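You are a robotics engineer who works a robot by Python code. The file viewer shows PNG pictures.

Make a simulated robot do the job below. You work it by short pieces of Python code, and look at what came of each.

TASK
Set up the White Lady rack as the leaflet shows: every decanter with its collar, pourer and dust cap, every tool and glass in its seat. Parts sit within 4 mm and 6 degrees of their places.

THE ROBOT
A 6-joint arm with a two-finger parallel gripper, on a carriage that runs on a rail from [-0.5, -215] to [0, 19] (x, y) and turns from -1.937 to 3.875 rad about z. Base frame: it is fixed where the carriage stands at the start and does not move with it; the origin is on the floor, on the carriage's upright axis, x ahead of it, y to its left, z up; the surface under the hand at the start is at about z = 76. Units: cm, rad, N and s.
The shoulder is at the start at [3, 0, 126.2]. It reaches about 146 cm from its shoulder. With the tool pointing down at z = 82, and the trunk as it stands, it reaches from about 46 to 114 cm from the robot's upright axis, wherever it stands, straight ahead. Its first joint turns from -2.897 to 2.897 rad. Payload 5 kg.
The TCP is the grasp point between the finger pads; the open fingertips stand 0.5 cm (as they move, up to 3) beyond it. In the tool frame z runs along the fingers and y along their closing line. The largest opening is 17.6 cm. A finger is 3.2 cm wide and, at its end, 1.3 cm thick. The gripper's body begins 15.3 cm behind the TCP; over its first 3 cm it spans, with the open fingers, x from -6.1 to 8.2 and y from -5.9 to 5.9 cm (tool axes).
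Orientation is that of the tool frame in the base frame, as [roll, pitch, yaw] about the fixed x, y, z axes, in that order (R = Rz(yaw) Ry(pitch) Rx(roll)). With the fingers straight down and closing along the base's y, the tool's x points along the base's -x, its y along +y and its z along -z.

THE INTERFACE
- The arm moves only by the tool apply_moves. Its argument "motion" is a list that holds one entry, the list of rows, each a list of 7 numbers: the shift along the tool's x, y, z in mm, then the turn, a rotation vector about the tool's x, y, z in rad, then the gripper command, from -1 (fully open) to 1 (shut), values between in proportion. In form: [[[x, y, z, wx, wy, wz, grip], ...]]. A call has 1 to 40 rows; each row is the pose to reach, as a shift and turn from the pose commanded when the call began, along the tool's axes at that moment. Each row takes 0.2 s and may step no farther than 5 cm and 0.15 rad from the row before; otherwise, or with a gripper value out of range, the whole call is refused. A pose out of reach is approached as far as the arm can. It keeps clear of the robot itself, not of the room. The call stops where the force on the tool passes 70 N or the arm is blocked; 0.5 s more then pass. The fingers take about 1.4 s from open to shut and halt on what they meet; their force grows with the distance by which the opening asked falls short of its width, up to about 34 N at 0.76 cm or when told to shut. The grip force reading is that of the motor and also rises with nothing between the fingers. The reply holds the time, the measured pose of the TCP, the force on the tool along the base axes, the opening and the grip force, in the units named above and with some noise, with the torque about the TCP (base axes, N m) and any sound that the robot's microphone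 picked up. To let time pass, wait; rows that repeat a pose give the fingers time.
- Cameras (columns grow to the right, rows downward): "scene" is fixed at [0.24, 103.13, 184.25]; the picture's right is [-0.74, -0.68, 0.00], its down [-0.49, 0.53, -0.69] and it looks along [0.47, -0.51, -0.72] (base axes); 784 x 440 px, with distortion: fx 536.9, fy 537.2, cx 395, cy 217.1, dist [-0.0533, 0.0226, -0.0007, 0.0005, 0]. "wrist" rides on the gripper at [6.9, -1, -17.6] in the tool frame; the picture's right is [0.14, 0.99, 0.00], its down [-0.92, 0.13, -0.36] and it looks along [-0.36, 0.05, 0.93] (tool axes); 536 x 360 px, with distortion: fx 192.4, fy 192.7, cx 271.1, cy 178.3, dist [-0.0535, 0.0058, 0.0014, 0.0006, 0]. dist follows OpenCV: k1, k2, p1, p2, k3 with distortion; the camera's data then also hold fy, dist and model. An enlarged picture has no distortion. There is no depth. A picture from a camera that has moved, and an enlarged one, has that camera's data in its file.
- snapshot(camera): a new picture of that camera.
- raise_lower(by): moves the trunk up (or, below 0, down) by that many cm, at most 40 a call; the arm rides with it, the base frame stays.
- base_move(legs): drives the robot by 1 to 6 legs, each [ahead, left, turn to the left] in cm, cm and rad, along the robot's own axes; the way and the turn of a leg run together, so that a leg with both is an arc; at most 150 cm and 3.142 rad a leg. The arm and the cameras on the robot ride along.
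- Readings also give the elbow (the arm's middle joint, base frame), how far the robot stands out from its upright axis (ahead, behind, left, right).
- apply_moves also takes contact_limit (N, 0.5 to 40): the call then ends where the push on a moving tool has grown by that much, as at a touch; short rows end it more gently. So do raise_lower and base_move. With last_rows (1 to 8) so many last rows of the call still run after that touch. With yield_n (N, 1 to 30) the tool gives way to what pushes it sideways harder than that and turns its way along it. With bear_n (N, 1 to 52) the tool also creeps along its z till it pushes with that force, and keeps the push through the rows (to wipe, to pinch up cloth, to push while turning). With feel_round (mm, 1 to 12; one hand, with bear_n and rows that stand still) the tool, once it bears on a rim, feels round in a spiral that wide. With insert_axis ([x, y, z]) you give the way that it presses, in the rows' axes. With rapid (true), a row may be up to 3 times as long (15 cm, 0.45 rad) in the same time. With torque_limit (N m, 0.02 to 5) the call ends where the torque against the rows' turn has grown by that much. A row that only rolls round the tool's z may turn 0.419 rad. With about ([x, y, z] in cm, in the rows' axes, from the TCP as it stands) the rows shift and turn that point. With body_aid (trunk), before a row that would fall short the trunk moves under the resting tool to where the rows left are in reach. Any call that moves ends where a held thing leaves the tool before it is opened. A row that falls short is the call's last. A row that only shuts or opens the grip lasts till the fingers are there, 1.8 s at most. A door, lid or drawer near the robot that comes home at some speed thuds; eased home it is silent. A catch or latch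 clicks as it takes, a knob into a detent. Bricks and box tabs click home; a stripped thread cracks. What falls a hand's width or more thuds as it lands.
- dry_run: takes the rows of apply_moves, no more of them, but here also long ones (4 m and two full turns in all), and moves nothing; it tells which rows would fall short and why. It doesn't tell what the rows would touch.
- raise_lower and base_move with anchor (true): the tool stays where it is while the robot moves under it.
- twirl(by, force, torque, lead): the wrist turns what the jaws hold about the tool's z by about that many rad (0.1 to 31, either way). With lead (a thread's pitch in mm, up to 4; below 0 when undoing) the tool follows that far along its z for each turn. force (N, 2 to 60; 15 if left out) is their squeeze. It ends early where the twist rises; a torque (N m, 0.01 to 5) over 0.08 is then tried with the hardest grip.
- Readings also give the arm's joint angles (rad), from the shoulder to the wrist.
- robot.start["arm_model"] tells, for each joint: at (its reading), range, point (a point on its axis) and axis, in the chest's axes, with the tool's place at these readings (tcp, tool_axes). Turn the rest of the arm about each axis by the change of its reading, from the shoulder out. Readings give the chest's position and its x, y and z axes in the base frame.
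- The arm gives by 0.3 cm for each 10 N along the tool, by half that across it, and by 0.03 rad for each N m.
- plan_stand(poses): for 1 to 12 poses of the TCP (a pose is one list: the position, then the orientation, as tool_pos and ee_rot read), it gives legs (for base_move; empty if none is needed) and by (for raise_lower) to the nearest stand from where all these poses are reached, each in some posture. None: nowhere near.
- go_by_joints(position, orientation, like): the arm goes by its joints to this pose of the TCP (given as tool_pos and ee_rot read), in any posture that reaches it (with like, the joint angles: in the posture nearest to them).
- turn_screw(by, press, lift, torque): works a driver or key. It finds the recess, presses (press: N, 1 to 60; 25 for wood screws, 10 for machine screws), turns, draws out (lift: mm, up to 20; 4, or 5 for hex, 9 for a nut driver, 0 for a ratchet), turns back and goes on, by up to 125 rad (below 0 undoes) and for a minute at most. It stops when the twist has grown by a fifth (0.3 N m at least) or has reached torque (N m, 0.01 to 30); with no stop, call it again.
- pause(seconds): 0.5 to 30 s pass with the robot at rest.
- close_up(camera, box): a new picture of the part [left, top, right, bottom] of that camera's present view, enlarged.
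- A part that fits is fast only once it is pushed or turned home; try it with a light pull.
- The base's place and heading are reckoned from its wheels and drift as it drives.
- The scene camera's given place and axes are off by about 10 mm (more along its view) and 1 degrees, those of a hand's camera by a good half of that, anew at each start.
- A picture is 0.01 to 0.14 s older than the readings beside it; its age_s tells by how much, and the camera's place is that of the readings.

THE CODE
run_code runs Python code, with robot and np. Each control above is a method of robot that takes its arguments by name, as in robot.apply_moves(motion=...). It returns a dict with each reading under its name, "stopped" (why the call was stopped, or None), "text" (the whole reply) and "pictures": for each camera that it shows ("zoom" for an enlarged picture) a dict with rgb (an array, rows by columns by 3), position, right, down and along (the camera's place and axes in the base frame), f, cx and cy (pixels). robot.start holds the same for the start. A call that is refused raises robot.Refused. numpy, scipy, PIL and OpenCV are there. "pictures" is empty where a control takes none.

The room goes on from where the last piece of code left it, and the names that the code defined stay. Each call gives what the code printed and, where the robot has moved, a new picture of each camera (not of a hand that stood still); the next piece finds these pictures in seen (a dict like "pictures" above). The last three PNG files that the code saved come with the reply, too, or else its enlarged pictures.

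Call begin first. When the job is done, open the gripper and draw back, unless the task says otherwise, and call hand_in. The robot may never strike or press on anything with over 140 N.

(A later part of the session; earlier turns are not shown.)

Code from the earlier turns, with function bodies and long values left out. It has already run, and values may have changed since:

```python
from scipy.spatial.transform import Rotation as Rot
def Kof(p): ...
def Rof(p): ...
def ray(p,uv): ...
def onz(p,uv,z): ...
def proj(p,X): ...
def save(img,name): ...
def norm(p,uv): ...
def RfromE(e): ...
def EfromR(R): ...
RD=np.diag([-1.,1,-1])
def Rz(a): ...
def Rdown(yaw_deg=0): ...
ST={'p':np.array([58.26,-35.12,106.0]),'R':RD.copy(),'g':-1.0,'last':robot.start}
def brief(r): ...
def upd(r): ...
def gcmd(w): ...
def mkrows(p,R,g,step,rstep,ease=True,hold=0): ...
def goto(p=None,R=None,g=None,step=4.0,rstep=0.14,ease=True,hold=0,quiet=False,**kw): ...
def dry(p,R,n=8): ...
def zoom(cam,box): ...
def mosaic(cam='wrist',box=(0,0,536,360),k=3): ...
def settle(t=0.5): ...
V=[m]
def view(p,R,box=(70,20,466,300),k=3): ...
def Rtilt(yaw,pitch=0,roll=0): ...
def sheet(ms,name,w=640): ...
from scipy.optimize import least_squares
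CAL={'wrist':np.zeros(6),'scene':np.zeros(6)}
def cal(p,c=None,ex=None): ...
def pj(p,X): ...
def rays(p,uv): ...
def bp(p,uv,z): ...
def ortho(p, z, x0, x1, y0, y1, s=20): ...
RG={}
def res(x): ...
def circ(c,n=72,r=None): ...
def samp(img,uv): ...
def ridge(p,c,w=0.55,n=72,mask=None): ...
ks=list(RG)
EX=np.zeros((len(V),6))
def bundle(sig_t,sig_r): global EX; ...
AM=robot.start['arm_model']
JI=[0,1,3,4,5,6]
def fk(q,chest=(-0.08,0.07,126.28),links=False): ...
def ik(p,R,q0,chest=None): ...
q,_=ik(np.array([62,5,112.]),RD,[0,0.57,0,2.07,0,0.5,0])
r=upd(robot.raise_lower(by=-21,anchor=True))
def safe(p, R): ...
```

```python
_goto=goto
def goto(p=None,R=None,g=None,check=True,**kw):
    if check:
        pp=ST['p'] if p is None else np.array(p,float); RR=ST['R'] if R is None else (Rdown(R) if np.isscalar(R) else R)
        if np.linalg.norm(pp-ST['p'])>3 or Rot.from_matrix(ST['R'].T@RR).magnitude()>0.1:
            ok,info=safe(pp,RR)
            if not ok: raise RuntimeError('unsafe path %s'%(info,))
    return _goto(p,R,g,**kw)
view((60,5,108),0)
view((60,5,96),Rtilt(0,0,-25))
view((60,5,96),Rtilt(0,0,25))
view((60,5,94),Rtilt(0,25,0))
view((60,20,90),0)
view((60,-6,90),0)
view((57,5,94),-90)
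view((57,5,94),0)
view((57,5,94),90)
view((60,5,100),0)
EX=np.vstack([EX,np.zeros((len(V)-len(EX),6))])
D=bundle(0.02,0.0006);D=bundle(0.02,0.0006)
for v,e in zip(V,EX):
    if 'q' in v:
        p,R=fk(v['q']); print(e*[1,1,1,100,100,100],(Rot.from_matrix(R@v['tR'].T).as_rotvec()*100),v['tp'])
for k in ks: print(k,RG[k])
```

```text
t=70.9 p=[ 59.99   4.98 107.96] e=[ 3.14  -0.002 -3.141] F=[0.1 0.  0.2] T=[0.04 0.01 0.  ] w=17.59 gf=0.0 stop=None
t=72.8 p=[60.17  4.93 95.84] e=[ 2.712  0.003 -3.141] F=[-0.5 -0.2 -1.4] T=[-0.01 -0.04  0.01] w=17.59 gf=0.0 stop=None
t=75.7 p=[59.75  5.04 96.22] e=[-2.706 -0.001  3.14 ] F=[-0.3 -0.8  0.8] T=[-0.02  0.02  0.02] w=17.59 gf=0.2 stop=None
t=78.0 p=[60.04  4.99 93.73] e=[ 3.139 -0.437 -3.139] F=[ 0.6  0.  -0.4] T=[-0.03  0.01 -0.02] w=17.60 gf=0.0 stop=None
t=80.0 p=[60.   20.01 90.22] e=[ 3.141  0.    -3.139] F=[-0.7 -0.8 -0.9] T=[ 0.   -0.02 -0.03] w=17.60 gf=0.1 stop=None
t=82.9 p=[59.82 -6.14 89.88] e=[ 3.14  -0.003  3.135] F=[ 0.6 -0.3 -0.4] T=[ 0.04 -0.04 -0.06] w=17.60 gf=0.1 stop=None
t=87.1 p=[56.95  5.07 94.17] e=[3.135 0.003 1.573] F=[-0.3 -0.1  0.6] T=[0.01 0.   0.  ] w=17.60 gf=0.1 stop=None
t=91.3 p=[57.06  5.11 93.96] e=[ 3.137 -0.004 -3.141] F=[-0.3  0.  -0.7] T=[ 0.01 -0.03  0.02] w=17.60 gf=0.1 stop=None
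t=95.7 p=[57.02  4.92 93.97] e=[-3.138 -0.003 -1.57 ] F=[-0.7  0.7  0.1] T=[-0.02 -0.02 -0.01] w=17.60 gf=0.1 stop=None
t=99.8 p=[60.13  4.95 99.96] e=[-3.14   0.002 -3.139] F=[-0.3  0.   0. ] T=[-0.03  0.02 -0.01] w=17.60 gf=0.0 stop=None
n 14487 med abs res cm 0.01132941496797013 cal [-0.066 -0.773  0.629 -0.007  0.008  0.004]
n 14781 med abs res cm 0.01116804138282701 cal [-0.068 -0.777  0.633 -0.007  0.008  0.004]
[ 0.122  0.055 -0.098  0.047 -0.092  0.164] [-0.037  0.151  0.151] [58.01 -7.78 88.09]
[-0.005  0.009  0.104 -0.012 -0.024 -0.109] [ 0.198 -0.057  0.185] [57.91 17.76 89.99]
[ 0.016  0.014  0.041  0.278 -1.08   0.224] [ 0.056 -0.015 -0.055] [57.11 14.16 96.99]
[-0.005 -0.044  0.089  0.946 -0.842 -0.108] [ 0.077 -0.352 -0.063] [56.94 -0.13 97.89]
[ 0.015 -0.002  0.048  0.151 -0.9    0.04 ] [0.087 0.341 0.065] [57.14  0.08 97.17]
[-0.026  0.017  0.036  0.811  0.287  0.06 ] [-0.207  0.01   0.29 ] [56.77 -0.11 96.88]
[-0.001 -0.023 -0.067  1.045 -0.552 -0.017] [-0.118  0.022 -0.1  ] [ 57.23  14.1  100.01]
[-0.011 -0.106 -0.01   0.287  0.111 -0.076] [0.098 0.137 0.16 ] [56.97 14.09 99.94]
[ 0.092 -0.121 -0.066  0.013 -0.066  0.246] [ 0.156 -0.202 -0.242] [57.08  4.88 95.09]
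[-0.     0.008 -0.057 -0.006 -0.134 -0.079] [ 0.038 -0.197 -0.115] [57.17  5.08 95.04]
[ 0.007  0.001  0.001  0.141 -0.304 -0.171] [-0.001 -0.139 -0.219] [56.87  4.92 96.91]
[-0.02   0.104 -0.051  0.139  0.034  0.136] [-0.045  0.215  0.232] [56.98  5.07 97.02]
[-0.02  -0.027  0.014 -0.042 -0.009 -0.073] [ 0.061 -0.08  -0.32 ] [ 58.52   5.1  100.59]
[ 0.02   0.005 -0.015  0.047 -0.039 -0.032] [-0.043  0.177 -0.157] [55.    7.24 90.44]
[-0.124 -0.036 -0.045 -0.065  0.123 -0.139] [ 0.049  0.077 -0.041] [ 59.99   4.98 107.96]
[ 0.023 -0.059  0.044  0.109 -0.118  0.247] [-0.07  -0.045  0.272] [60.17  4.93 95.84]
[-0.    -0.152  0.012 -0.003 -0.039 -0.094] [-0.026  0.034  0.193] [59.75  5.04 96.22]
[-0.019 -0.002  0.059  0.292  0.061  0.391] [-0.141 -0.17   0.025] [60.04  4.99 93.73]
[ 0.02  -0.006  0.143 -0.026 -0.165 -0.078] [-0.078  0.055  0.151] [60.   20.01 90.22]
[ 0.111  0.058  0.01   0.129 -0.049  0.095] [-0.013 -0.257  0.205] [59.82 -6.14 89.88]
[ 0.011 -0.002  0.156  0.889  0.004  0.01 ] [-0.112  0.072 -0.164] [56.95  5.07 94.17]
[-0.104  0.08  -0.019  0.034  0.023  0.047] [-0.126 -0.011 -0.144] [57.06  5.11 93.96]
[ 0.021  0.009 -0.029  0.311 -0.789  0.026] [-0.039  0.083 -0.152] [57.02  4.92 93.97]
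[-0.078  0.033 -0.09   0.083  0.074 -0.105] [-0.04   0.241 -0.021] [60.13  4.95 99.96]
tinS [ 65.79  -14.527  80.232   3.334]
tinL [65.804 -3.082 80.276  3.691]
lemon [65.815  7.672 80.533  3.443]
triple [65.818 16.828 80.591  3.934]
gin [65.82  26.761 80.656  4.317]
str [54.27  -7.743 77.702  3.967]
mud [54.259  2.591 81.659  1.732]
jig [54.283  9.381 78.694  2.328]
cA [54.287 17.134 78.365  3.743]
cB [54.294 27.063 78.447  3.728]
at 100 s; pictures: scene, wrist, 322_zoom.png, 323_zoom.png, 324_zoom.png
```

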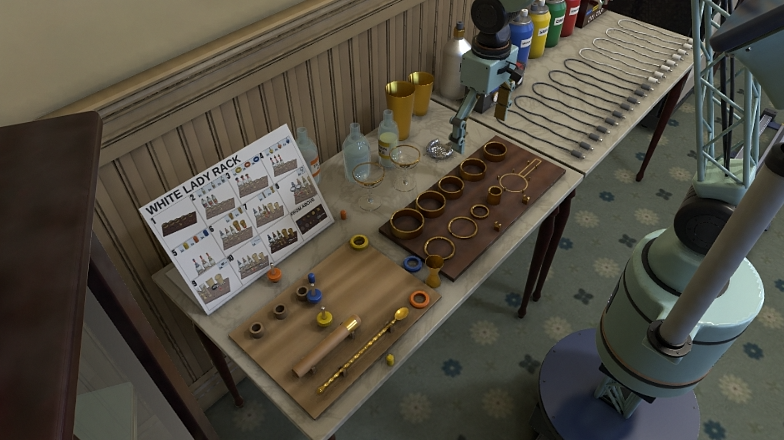

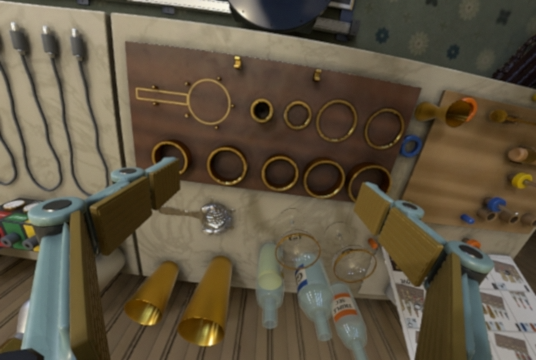

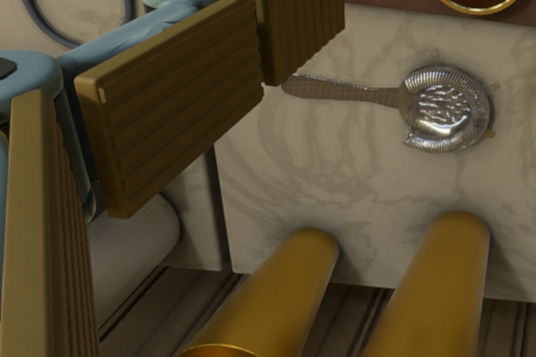

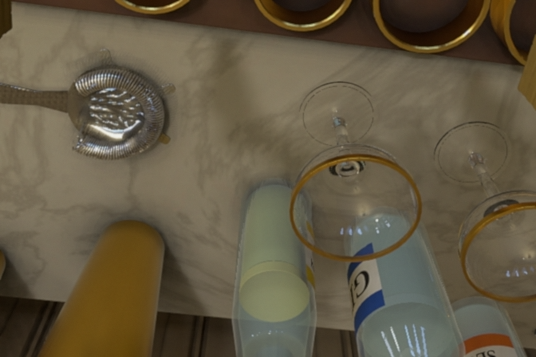

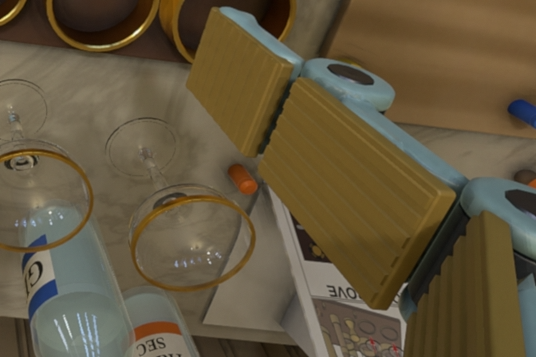

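```python
for i,v in enumerate(V):
    v['chest']=np.array((-0.08,0.07,126.28) if i<15 else (-0.12,-0.03,105.23))
    q0=v.get('q',[-0.086,0.599,0,2.271,0,0.272,0.086])
    v['qi'],e=ik(v['tp'],v['tR'],q0,v['chest'])
def fk2(q,chest,th):
    # th: 6 offsets, 6x3 axis tilts, 6x3 shifts
    R=np.eye(3);t=np.zeros(3)
    for n,i in enumerate(JI):
        a=np.array(AM['axis'][i],float);a/=np.linalg.norm(a);pt=np.array(AM['point'][i],float)
        Rg=Rot.from_rotvec(th[6+3*n:9+3*n]).as_matrix(); t=R@(pt-Rg@pt+th[24+3*n:27+3*n])+t; R=R@Rg
        Ri=Rot.from_rotvec(a*(q[i]-AM['at'][i]+th[n])).as_matrix()
        t=R@(pt-Ri@pt)+t;R=R@Ri
    return R@np.array(AM['tcp'])+t+chest, R@np.array(AM['tool_axes']).T
def truecam(v,c,th,key='qi'):
    p0,R0=fk(v['qi'],v['chest']); p1,R1=fk2(v.get(key,v['qi']),v['chest'],th)
    q=cal(v,c); A=R1@np.linalg.inv(R0)
    q['position']=p1+A@(q['position']-p0)
    q['right'],q['down'],q['along']=(A@Rof(q).T).T
    return q
OBS=[[(ks.index(k),o[::2,:2]) for (ii,k),o in D.items() if ii==i] for i in range(len(V))]
OU=[np.vstack([o for _,o in ob]) for ob in OBS];OK_=[np.concatenate([np.full(len(o),k) for k,o in ob]) for ob in OBS]
def vres(q,i,G):
    g=G[OK_[i]];X=bp(q,OU[i],g[:,2]); return (np.linalg.norm(X[:,:2]-g[:,:2],axis=1)-g[:,3])/0.04
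def exq(q,e):
    q=dict(q);q['position']=q['position']+e[:3];q['right'],q['down'],q['along']=(Rot.from_rotvec(e[3:]).as_matrix()@Rof(q).T).T;return q
from scipy.sparse import lil_matrix
def fit(key,sg,st,sr,so=0.005):
    nV=len(V);n0=6+42+40
    def res(x):
        c=x[:6];th=x[6:48];G=x[48:88].reshape(-1,4);ex=x[88:].reshape(-1,6)
        out=[vres(exq(truecam(v,c,th,key),ex[i]),i,G) for i,v in enumerate(V)]
        z=G[:,2]
        return np.r_[np.concatenate(out),(ex[:,:3]/st).ravel(),(ex[:,3:]/sr).ravel(),c[:3]/0.5,c[3:]/0.01,th[:6]/so,th[6:24]/(0.001*sg),th[24:]/(0.05*sg),np.array([z[0]-z[1],z[2]-z[3],z[3]-z[4],z[8]-z[9]])/0.003]
    x0=np.r_[CAL['wrist'],np.zeros(42),np.concatenate([RG[k] for k in ks]),np.zeros(6*nV)]
    m=len(res(x0));S=lil_matrix((m,len(x0)),dtype=int);S[:,:n0]=1;a=0
    for i in range(nV): S[a:a+len(OU[i]),n0+6*i:n0+6*i+6]=1;a+=len(OU[i])
    for i in range(nV):
        for j in range(3): S[a+3*i+j,n0+6*i+j]=1;S[a+3*nV+3*i+j,n0+6*i+3+j]=1
    from scipy.optimize._numdiff import approx_derivative,group_columns
    grp=group_columns(S);x=x0
    for it in range(4):
        f=res(x);J=approx_derivative(res,x,method='2-point',abs_step=1e-6,sparsity=(S,grp)).toarray()
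        w=np.ones(m);w[:a]=1/np.sqrt(1+f[:a]**2)
        x=x-np.linalg.solve(J.T@(J*w[:,None]),J.T@(w*f))
    f=res(x);ex=x[88:].reshape(-1,6)
    print(key,sg,'cost',(f[:a]**2).sum(),(f[a:]**2).sum(),'ex rms',ex.std(0)*[1,1,1,100,100,100]);print(' cam',x[:3],x[3:6]*100,'off',x[6:12]*100)
    return x
xa=fit('qi',0.01,0.03,0.001);xb=fit('q',0.01,0.03,0.001);xc=fit('qi',1,0.03,0.001)
print(xa[48:88].reshape(-1,4));print(xc[48:88].reshape(-1,4));print(xc[88:].reshape(-1,6)*[1,1,1,100,100,100])
```

```text
qi 0.01 cost 3830.2095609821963 311.1617943634111 ex rms [0.042 0.046 0.052 0.126 0.13  0.099]
 cam [-0.08  -0.77   0.582] [-0.342  0.515  0.121] off [ 0.079 -0.526 -0.04   0.203 -0.023  0.058]
q 0.01 cost 3843.5925583430553 522.7221275926935 ex rms [0.055 0.053 0.058 0.159 0.203 0.173]
 cam [-0.088 -0.805  0.717] [-0.345  0.515 -0.   ] off [ 0.03  -0.146 -0.461  0.321 -0.003 -0.115]
qi 1 cost 3619.3065976095854 306.05967499549575 ex rms [0.039 0.046 0.052 0.1   0.134 0.104]
 cam [-0.055 -0.762  0.61 ] [-0.299  0.395  0.143] off [ 0.021 -0.499  0.032  0.112  0.018  0.032]
[[ 65.899 -14.733  80.525   3.353]
 [ 65.943  -3.251  80.526   3.711]
 [ 65.972   7.541  80.765   3.459]
 [ 66.006  16.734  80.767   3.953]
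 [ 66.043  26.726  80.769   4.337]
 [ 54.362  -7.91   77.935   3.982]
 [ 54.366   2.475  81.88    1.739]
 [ 54.412   9.278  78.876   2.339]
 [ 54.435  17.055  78.525   3.759]
 [ 54.466  27.051  78.527   3.747]]
[[ 65.778 -14.549  80.485   3.342]
 [ 65.829  -3.103  80.487   3.705]
 [ 65.846   7.674  80.774   3.455]
 [ 65.885  16.862  80.778   3.953]
 [ 65.926  26.862  80.781   4.342]
 [ 54.267  -7.749  77.892   3.973]
 [ 54.262   2.603  81.853   1.736]
 [ 54.306   9.408  78.866   2.337]
 [ 54.324  17.179  78.536   3.757]
 [ 54.349  27.183  78.539   3.75 ]]
[[-0.075 -0.004 -0.021  0.047  0.236 -0.   ]
 [ 0.027  0.009 -0.077  0.097  0.003  0.174]
 [-0.033  0.002  0.055 -0.093  0.037 -0.05 ]
 [ 0.033  0.006  0.027  0.033 -0.171  0.188]
 [-0.033 -0.044  0.056  0.077  0.084 -0.154]
 [ 0.004 -0.02   0.078  0.157 -0.124  0.043]
 [-0.055  0.012  0.014  0.084  0.209  0.058]
 [ 0.005 -0.02  -0.099 -0.044 -0.207 -0.089]
 [ 0.005 -0.071 -0.007 -0.164 -0.011 -0.081]
 [ 0.032 -0.115 -0.07  -0.122 -0.013  0.077]
 [-0.023  0.005 -0.039 -0.075 -0.022  0.096]
 [ 0.028  0.016  0.014  0.028 -0.226 -0.04 ]
 [-0.032  0.061 -0.039  0.179  0.112  0.165]
 [-0.031 -0.039  0.03  -0.059  0.054 -0.07 ]
 [ 0.    -0.016 -0.021  0.006  0.047  0.023]
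 [-0.047 -0.01  -0.033 -0.04   0.194 -0.221]
 [ 0.024 -0.022  0.034  0.096 -0.032  0.059]
 [ 0.039 -0.087  0.008 -0.158 -0.128  0.013]
 [-0.002  0.023  0.022  0.209  0.022  0.132]
 [ 0.062  0.039  0.088 -0.08  -0.24  -0.067]
 [ 0.069  0.055  0.012  0.137 -0.133  0.047]
 [ 0.045  0.045  0.103  0.014 -0.17  -0.039]
 [-0.053  0.078 -0.02   0.058  0.102  0.043]
 [ 0.039  0.044 -0.029  0.035 -0.023 -0.052]
 [-0.028  0.055 -0.086  0.078  0.119 -0.158]]
at 100 s; pictures: none, as the robot has not moved
```

```python
for kk in (-0.4,0.4):
    for v in V: v['qk']=v['qi']+kk*(v['qi']-np.array(v.get('q',v['qi'])))
    fit('qk',0.01,0.03,0.001)
xm=fit('qi',0.4,0.04,0.0012)
TH=xm[6:48].copy();CAL['wrist']=xm[:6].copy()
for k,g in zip(ks,xm[48:88].reshape(-1,4)): RG[k]=g.copy();print(k,g)
CH=np.array((-0.12,-0.03,105.23))
def corr(pr,Rr,q0):
    q,e=ik(pr,Rr,q0,CH); p0,R0=fk(q,CH); p1,R1=fk2(q,CH,TH); A=R1@np.linalg.inv(R0)
    return p1+A@(pr-p0),A@Rr,q
def uncorr(p,R,q0):
    pr,Rr=np.array(p,float),R.copy()
    for i in range(2):
        p1,R1,q0=corr(pr,Rr,q0); pr=pr+(p-p1); Rr=R@R1.T@Rr
    return pr,Rr
def upd(r):
    global CH
    ST['last']=r; ST['pr']=np.array(r['tool_pos'],float); ST['Rr']=RfromE(r['ee_rot'])
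    if np.linalg.norm(np.array(r['chest position'])-CH)>0.4: CH=np.array(r['chest position']);print('chest now',CH)
    ST['p'],ST['R'],ST['q']=corr(ST['pr'],ST['Rr'],r['joint angles']); return r
def yawof(R): return np.degrees(np.arctan2(-R[1,0],-R[0,0]))
def brief(r):
    return 't=%.1f p=%s yaw=%.1f zax=%s F=%s T=%s w=%.2f gf=%.1f stop=%s'%(r['t'],ST['p'].round(2),yawof(ST['R']),ST['R'][:,2].round(3),np.array(r.get('mean force',r['wrist_force'])),np.array(r['wrist_torque']),r['grip_width'],r['grip_force'],r['stopped'])
CMD={}
def sync(): CMD['p']=ST['pr'].copy();CMD['R']=ST['Rr'].copy()
def qend(p,R):
    q=ST['q'];w=Rot.from_matrix(ST['R'].T@R).as_rotvec()
    n=1+int(np.linalg.norm(w)/0.5+np.linalg.norm(p-ST['p'])/15)
    for a in np.arange(1,n+1)/n: q,e=ik(ST['p']+(p-ST['p'])*a,ST['R']@Rot.from_rotvec(w*a).as_matrix(),q)
    return q
def mkrows(p,R,g,step,rstep,ease=True,hold=0):
    pr,Rr=uncorr(p,R,qend(p,R))
    p0,R0=CMD['p'],CMD['R']
    d=R0.T@(pr-p0); w=Rot.from_matrix(R0.T@Rr).as_rotvec()
    k=1.5 if ease else 1.0
    n=int(max(1,np.ceil(k*max(np.linalg.norm(d)/step,np.linalg.norm(w)/rstep))))
    s=np.arange(1,n+1)/n
    if ease: s=3*s**2-2*s**3
    rows=[list(d*10*a)+list(w*a)+[g] for a in s]
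    rows+= [rows[-1]]*hold
    return [[float(x) for x in r] for r in rows],pr,Rr
def extra(r): return [l for l in r['text'].split('\n') if not any(l.startswith(k) for k in ('t:','tool_pos','ee_rot','wrist_','grip_','joint','elbow','trunk travel','robot x','stands','chest','mean force'))]
def goto(p=None,R=None,g=None,step=4.0,rstep=0.14,ease=True,hold=0,quiet=False,check=True,**kw):
    p=ST['tp'].copy() if p is None else np.array(p,float)
    if R is None: R=ST['tR'].copy()
    if np.isscalar(R): R=Rdown(R)
    if g is None: g=ST['g']
    if check and (np.linalg.norm(p-ST['p'])>3 or Rot.from_matrix(ST['R'].T@R).magnitude()>0.1):
        ok,info=safe(p,R)
        if not ok: raise RuntimeError('unsafe path %s'%(info,))
    rows,pr,Rr=mkrows(p,R,g,step,rstep,ease,hold)
    if len(rows)>40:
        pm=(ST['p']+p)/2; Rm=ST['R']@Rot.from_rotvec(Rot.from_matrix(ST['R'].T@R).as_rotvec()/2).as_matrix()
        r=goto(pm,Rm,g,step,rstep,ease,0,True,False,**kw)
        if r['stopped']: return r
        return goto(p,R,g,step,rstep,ease,hold,quiet,False,**kw)
    ST['g']=g
    r=upd(robot.apply_moves(motion=[rows],**kw))
    ex=extra(r); ST['tR']=R.copy()
    if r['stopped'] or any('reach' in e for e in ex) or 'bear_n' in kw or 'yield_n' in kw: sync(); ST['tp']=ST['p'].copy()
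    else: CMD['p'],CMD['R']=pr,Rr; ST['tp']=p.copy()
    if not quiet or r['stopped']: print(brief(r))
    if ex: print('   >>',ex)
    return r
def mosaic2(cam='wrist',box=(70,20,466,300),k=3):
    m=mosaic(cam,box,k)
    if cam=='wrist':
        m['raw']={a:m[a] for a in ('position','right','down','along')}
        q=cal(m);A=ST['R']@ST['Rr'].T
        m['position']=ST['p']+A@(q['position']-ST['pr']); m['right'],m['down'],m['along']=(A@Rof(q).T).T
    return m
settle();sync();ST['tp']=ST['p'].copy();ST['tR']=Rdown(0)
goto((72,15,112),0);goto((88,24,112),0);r=settle();print(brief(r))
mb1=mosaic2();save(mb1['rgb'],'a.png')
```

```text
qk 0.01 cost 3820.5297886647822 325.01148495550103 ex rms [0.044 0.046 0.048 0.134 0.145 0.108]
 cam [-0.083 -0.784  0.636] [-0.343  0.515  0.072] off [ 0.06  -0.373 -0.21   0.25  -0.015 -0.011]
qk 0.01 cost 3859.354409723389 391.7048570925371 ex rms [0.047 0.049 0.063 0.127 0.143 0.127]
 cam [-0.077 -0.756  0.527] [-0.342  0.515  0.169] off [ 0.099 -0.68   0.131  0.156 -0.031  0.127]
qi 0.4 cost 3607.5784856320442 240.3941097180958 ex rms [0.049 0.052 0.056 0.118 0.13  0.111]
 cam [-0.064 -0.766  0.623] [-0.334  0.449  0.148] off [ 0.035 -0.662  0.025  0.149 -0.008  0.03 ]
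tinS [ 65.866 -14.514  80.568   3.341]
tinL [65.911 -3.07  80.57   3.704]
lemon [65.925  7.701 80.848  3.453]
triple [65.959 16.883 80.852  3.95 ]
gin [65.995 26.873 80.855  4.337]
str [54.357 -7.72  77.976  3.972]
mud [54.348  2.63  81.929  1.735]
jig [54.391  9.429 78.943  2.335]
cA [54.406 17.195 78.612  3.754]
cB [54.428 27.188 78.614  3.747]
t=102.3 p=[ 72.14  15.06 112.04] yaw=-0.0 zax=[-0.002 -0.004 -1.   ] F=[ 0.6 -0.1 -0.1] T=[-0.04  0.04  0.  ] w=17.60 gf=0.0 stop=None
t=104.1 p=[ 88.19  24.09 111.82] yaw=0.1 zax=[-0.007 -0.    -1.   ] F=[ 0.   0.6 -0.9] T=[-0.05  0.05 -0.01] w=17.60 gf=0.0 stop=None
t=104.6 p=[ 88.07  23.95 112.05] yaw=-0.1 zax=[-0. -0. -1.] F=[ 0.01 -0.48 -0.56] T=[0.01 0.06 0.02] w=17.60 gf=0.1 stop=None
at 105 s; pictures: scene, wrist, a.png
```

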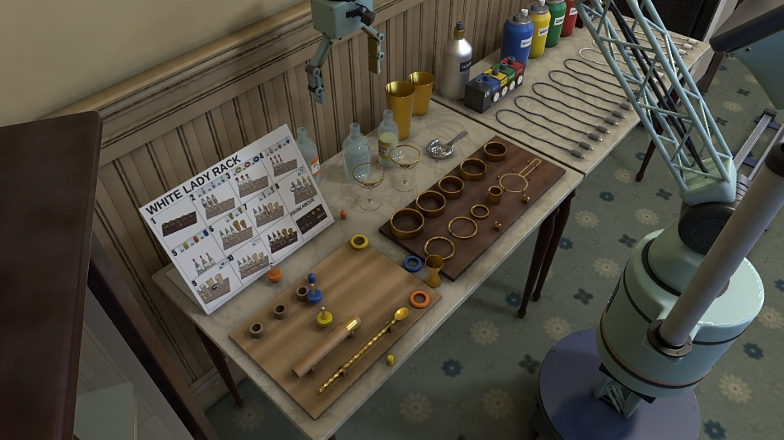

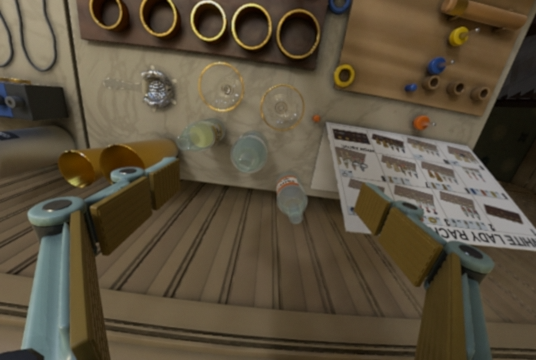

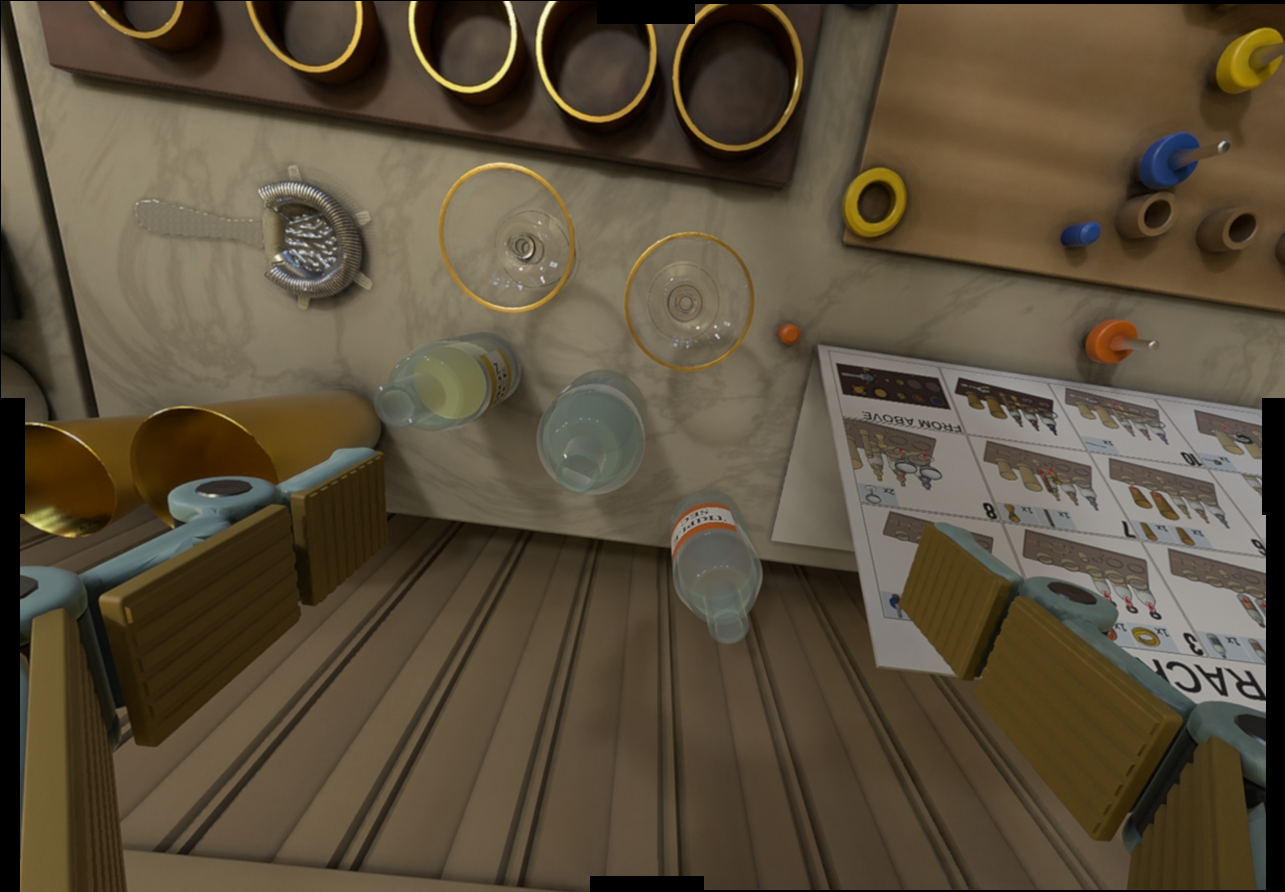

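```python
def look(p,R=0,box=(70,20,466,300),k=3):
    goto(p,R,quiet=True); r=settle(0.8); print(brief(r)); return mosaic2('wrist',box,k)
mb2=look((88,-6,110),0)
mb3=look((70,10,108),Rtilt(0,-15,0),(70,60,466,358))
mb4=look((62,45,100),0)
mb5=look((62,66,100),0)
goto((62,30,112),0);goto((62,-30,112),0);settle()
ms=mosaic2('scene',(130,0,650,440),3)
save(mb2['rgb'],'a.png');save(mb3['rgb'],'b.png');save(ms['rgb'],'c.png')
```

```text
t=108.3 p=[ 87.85  -5.94 109.76] yaw=0.1 zax=[-0.005  0.003 -1.   ] F=[-0.2   0.13  0.08] T=[-0.01  0.01  0.01] w=17.60 gf=0.0 stop=None
t=111.5 p=[ 69.92  10.07 108.  ] yaw=-0.2 zax=[ 0.254 -0.001 -0.967] F=[ 0.5  -0.23  0.08] T=[0.   0.02 0.03] w=17.60 gf=0.0 stop=None
t=115.4 p=[61.98 44.94 99.97] yaw=-0.4 zax=[-0.004  0.002 -1.   ] F=[-0.12 -0.2   0.29] T=[ 0.02 -0.01  0.  ] w=17.60 gf=0.1 stop=None
t=118.2 p=[ 62.16  66.13 100.05] yaw=-0.3 zax=[-0.004  0.004 -1.   ] F=[-0.19  0.01 -0.06] T=[-0.01 -0.01 -0.02] w=17.60 gf=0.1 stop=None
t=121.4 p=[ 61.91  30.   111.89] yaw=-0.4 zax=[-0.003  0.008 -1.   ] F=[-0.3 -0.6 -0.5] T=[ 0.07 -0.02  0.01] w=17.60 gf=0.0 stop=None
t=126.5 p=[ 61.95 -30.03 112.05] yaw=-0.3 zax=[-0.007  0.002 -1.   ] F=[-0.4 -0.3 -0.7] T=[-0.02 -0.02  0.02] w=17.60 gf=0.0 stop=None
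at 127 s; pictures: scene, wrist, a.png, b.png, c.png
```

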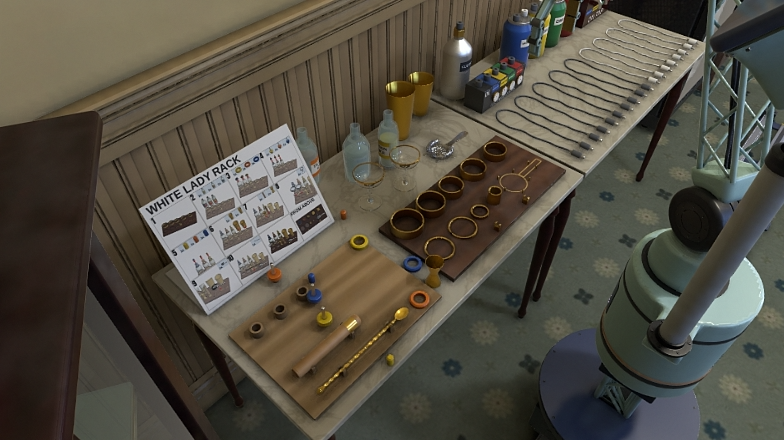

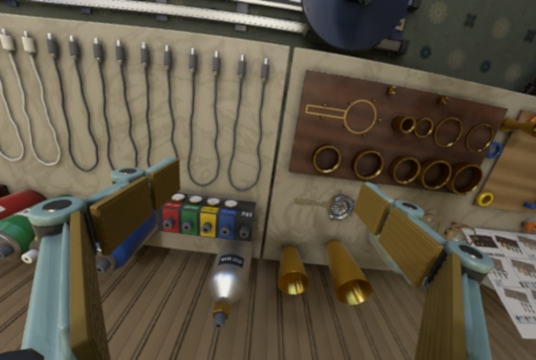

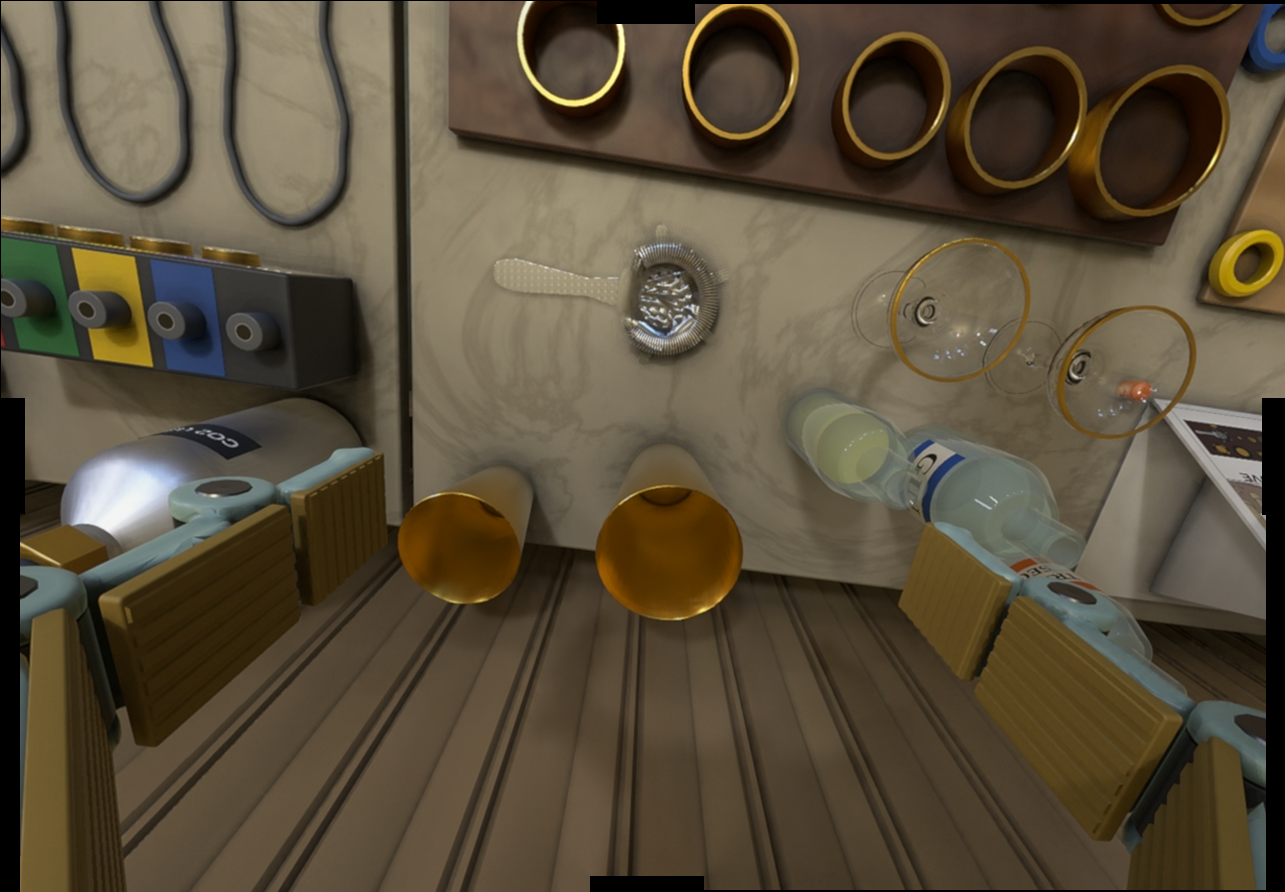

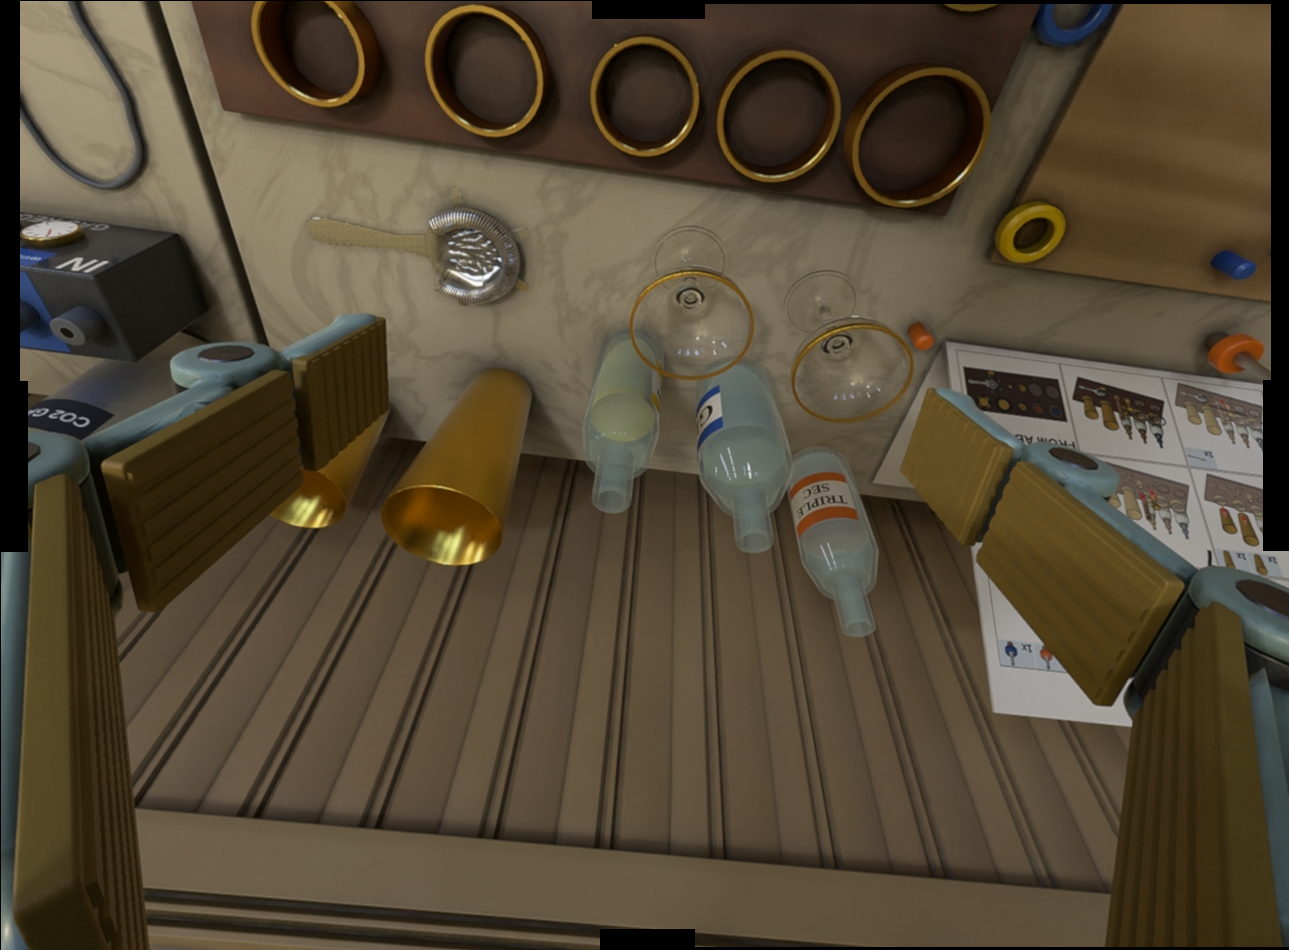

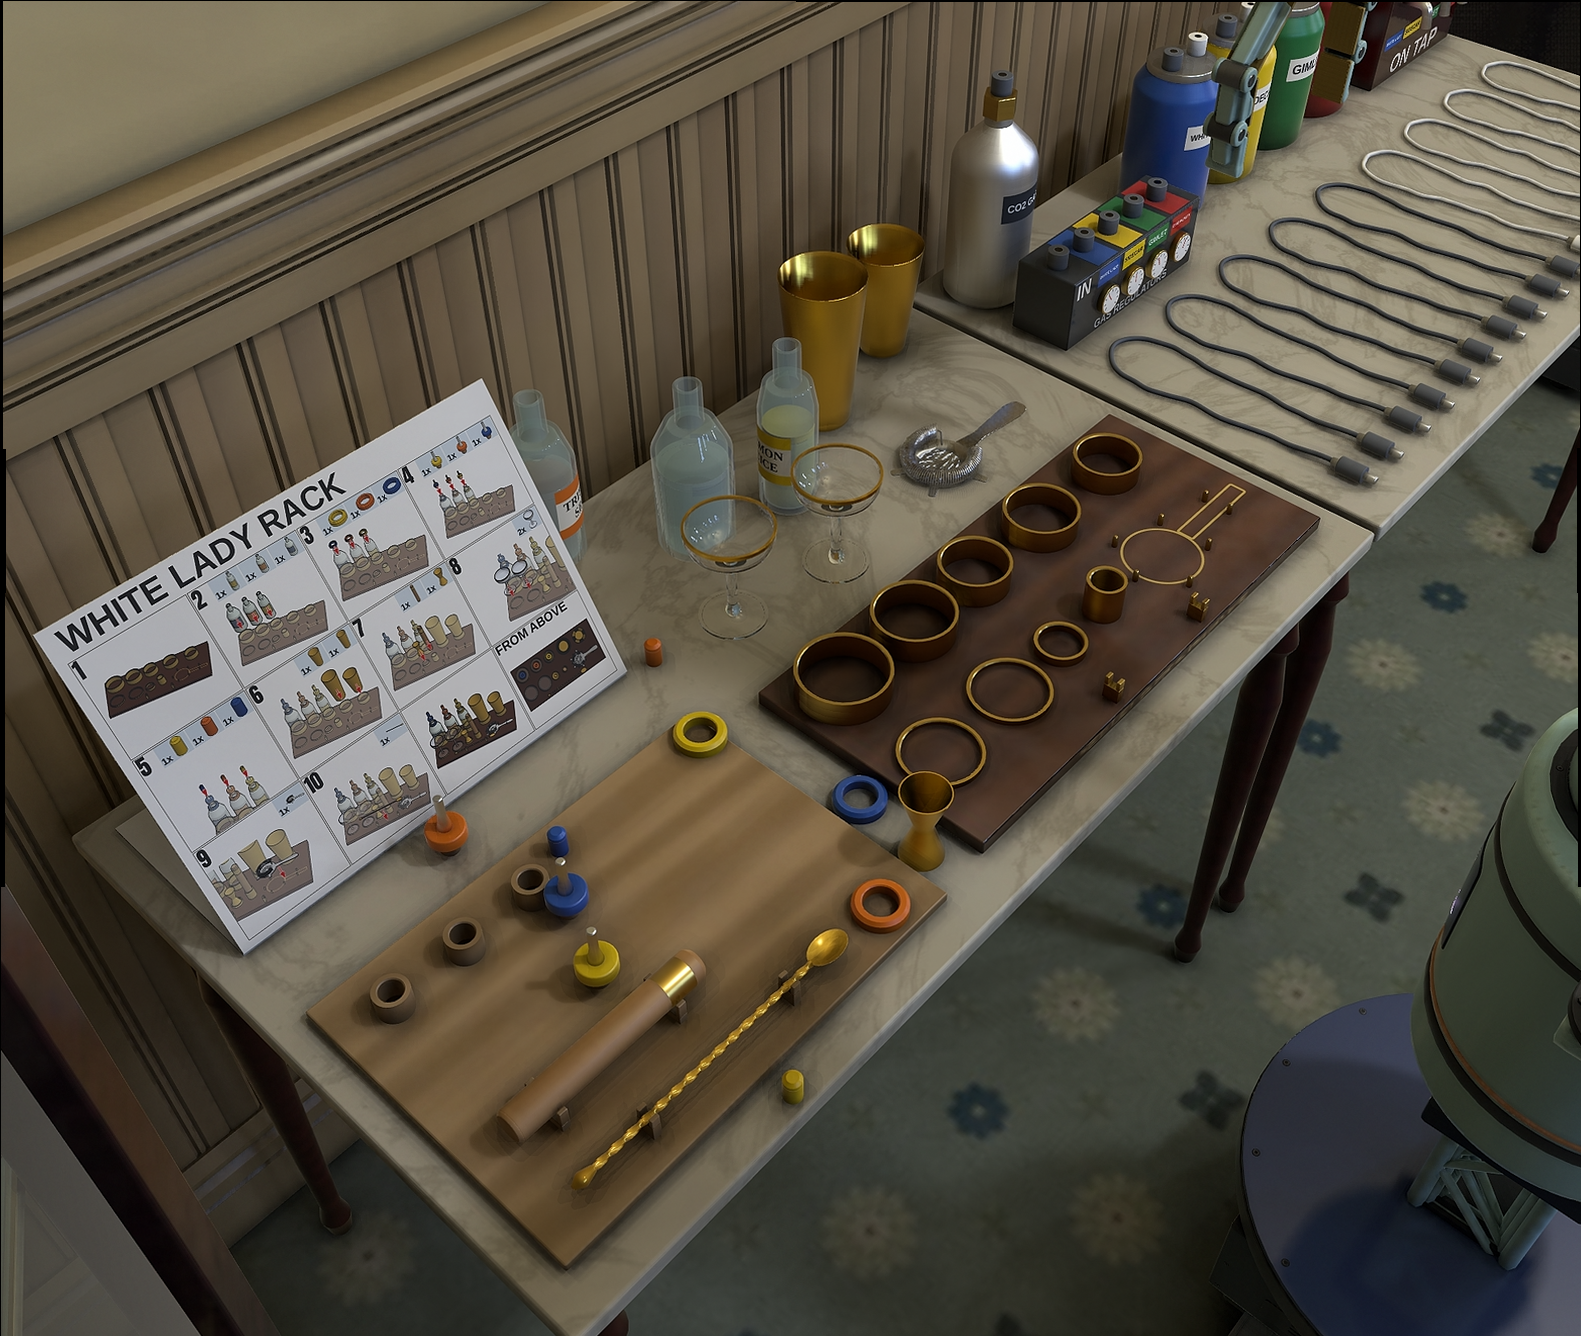

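```python
save(mb4['rgb'],'a.png');save(mb5['rgb'],'b.png')
def tri(obs):
    A=np.zeros((3,3));b=np.zeros(3)
    for p,uv in obs:
        d=rays(p,uv);M=np.eye(3)-np.outer(d,d);A+=M;b+=M@p['position']
    X=np.linalg.solve(A,b)
    return X,[np.round(pj(p,X)-uv,1).tolist() for p,uv in obs]
print('lemon top',tri([(mb1,(396,404)),(mb3,(612,500))]))
print('gin top',tri([(mb1,(578,470)),(mb3,(755,539)),(mb2,(1062,548))]))
print('triple top',tri([(mb1,(729,626)),(mb3,(859,627))]))
print('tinL top',tri([(mb2,(669,552)),(mb3,(442,524)),(mb1,(204,463))]))
print('tinS top',tri([(mb2,(461,547)),(mb1,(58,479))]))
print('coupe2 rim',tri([(mb1,(507,237)),(mb2,(961,309)),(mb3,(692,324))]))
print('coupe1 rim',tri([(mb1,(689,301)),(mb2,(1126,372)),(mb3,(853,372))]))
print('leaf TR',tri([(mb1,(877,666)),(mb3,(993,712))]))
print('leaf BR',tri([(mb1,(818,346)),(mb3,(946,342)),(mb2,(1153,399))]))
print('leaf back',tri([(mb1,(772,540)),(mb3,(873,483))]))
```

```text
lemon top (array([88.995,  8.815, 95.612]), [[1.3, -0.5], [-0.9, 0.5]])
gin top (array([91.615, 19.733, 95.492]), [[0.6, -0.6], [-0.2, 0.5], [-0.5, 0.1]])
triple top (array([101.402,  31.05 ,  95.583]), [[0.5, -0.2], [-0.4, 0.1]])
tinL top (array([95.212, -3.984, 94.428]), [[1.6, -6.4], [-1.0, 0.2], [-0.5, 6.4]])
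tinS top (array([ 99.6  , -18.583,  89.397]), [[0.2, -0.9], [-0.3, 0.9]])
coupe2 rim (array([78.763, 12.972, 87.615]), [[1.3, -1.0], [-1.2, -0.4], [-0.3, 1.4]])
coupe1 rim (array([81.051, 25.529, 87.648]), [[1.6, -0.4], [-0.8, -0.9], [-1.0, 1.2]])
leaf TR (array([ 98.155,  37.769, 103.131]), [[0.6, -0.2], [-0.5, 0.0]])
leaf BR (array([83.206, 38.055, 76.942]), [[0.2, -1.0], [-0.2, -0.3], [0.0, 1.2]])
leaf back (array([102.352,  37.995,  77.044]), [[0.0, -0.0], [-0.0, 0.0]])
at 127 s; pictures: a.png, b.png
```

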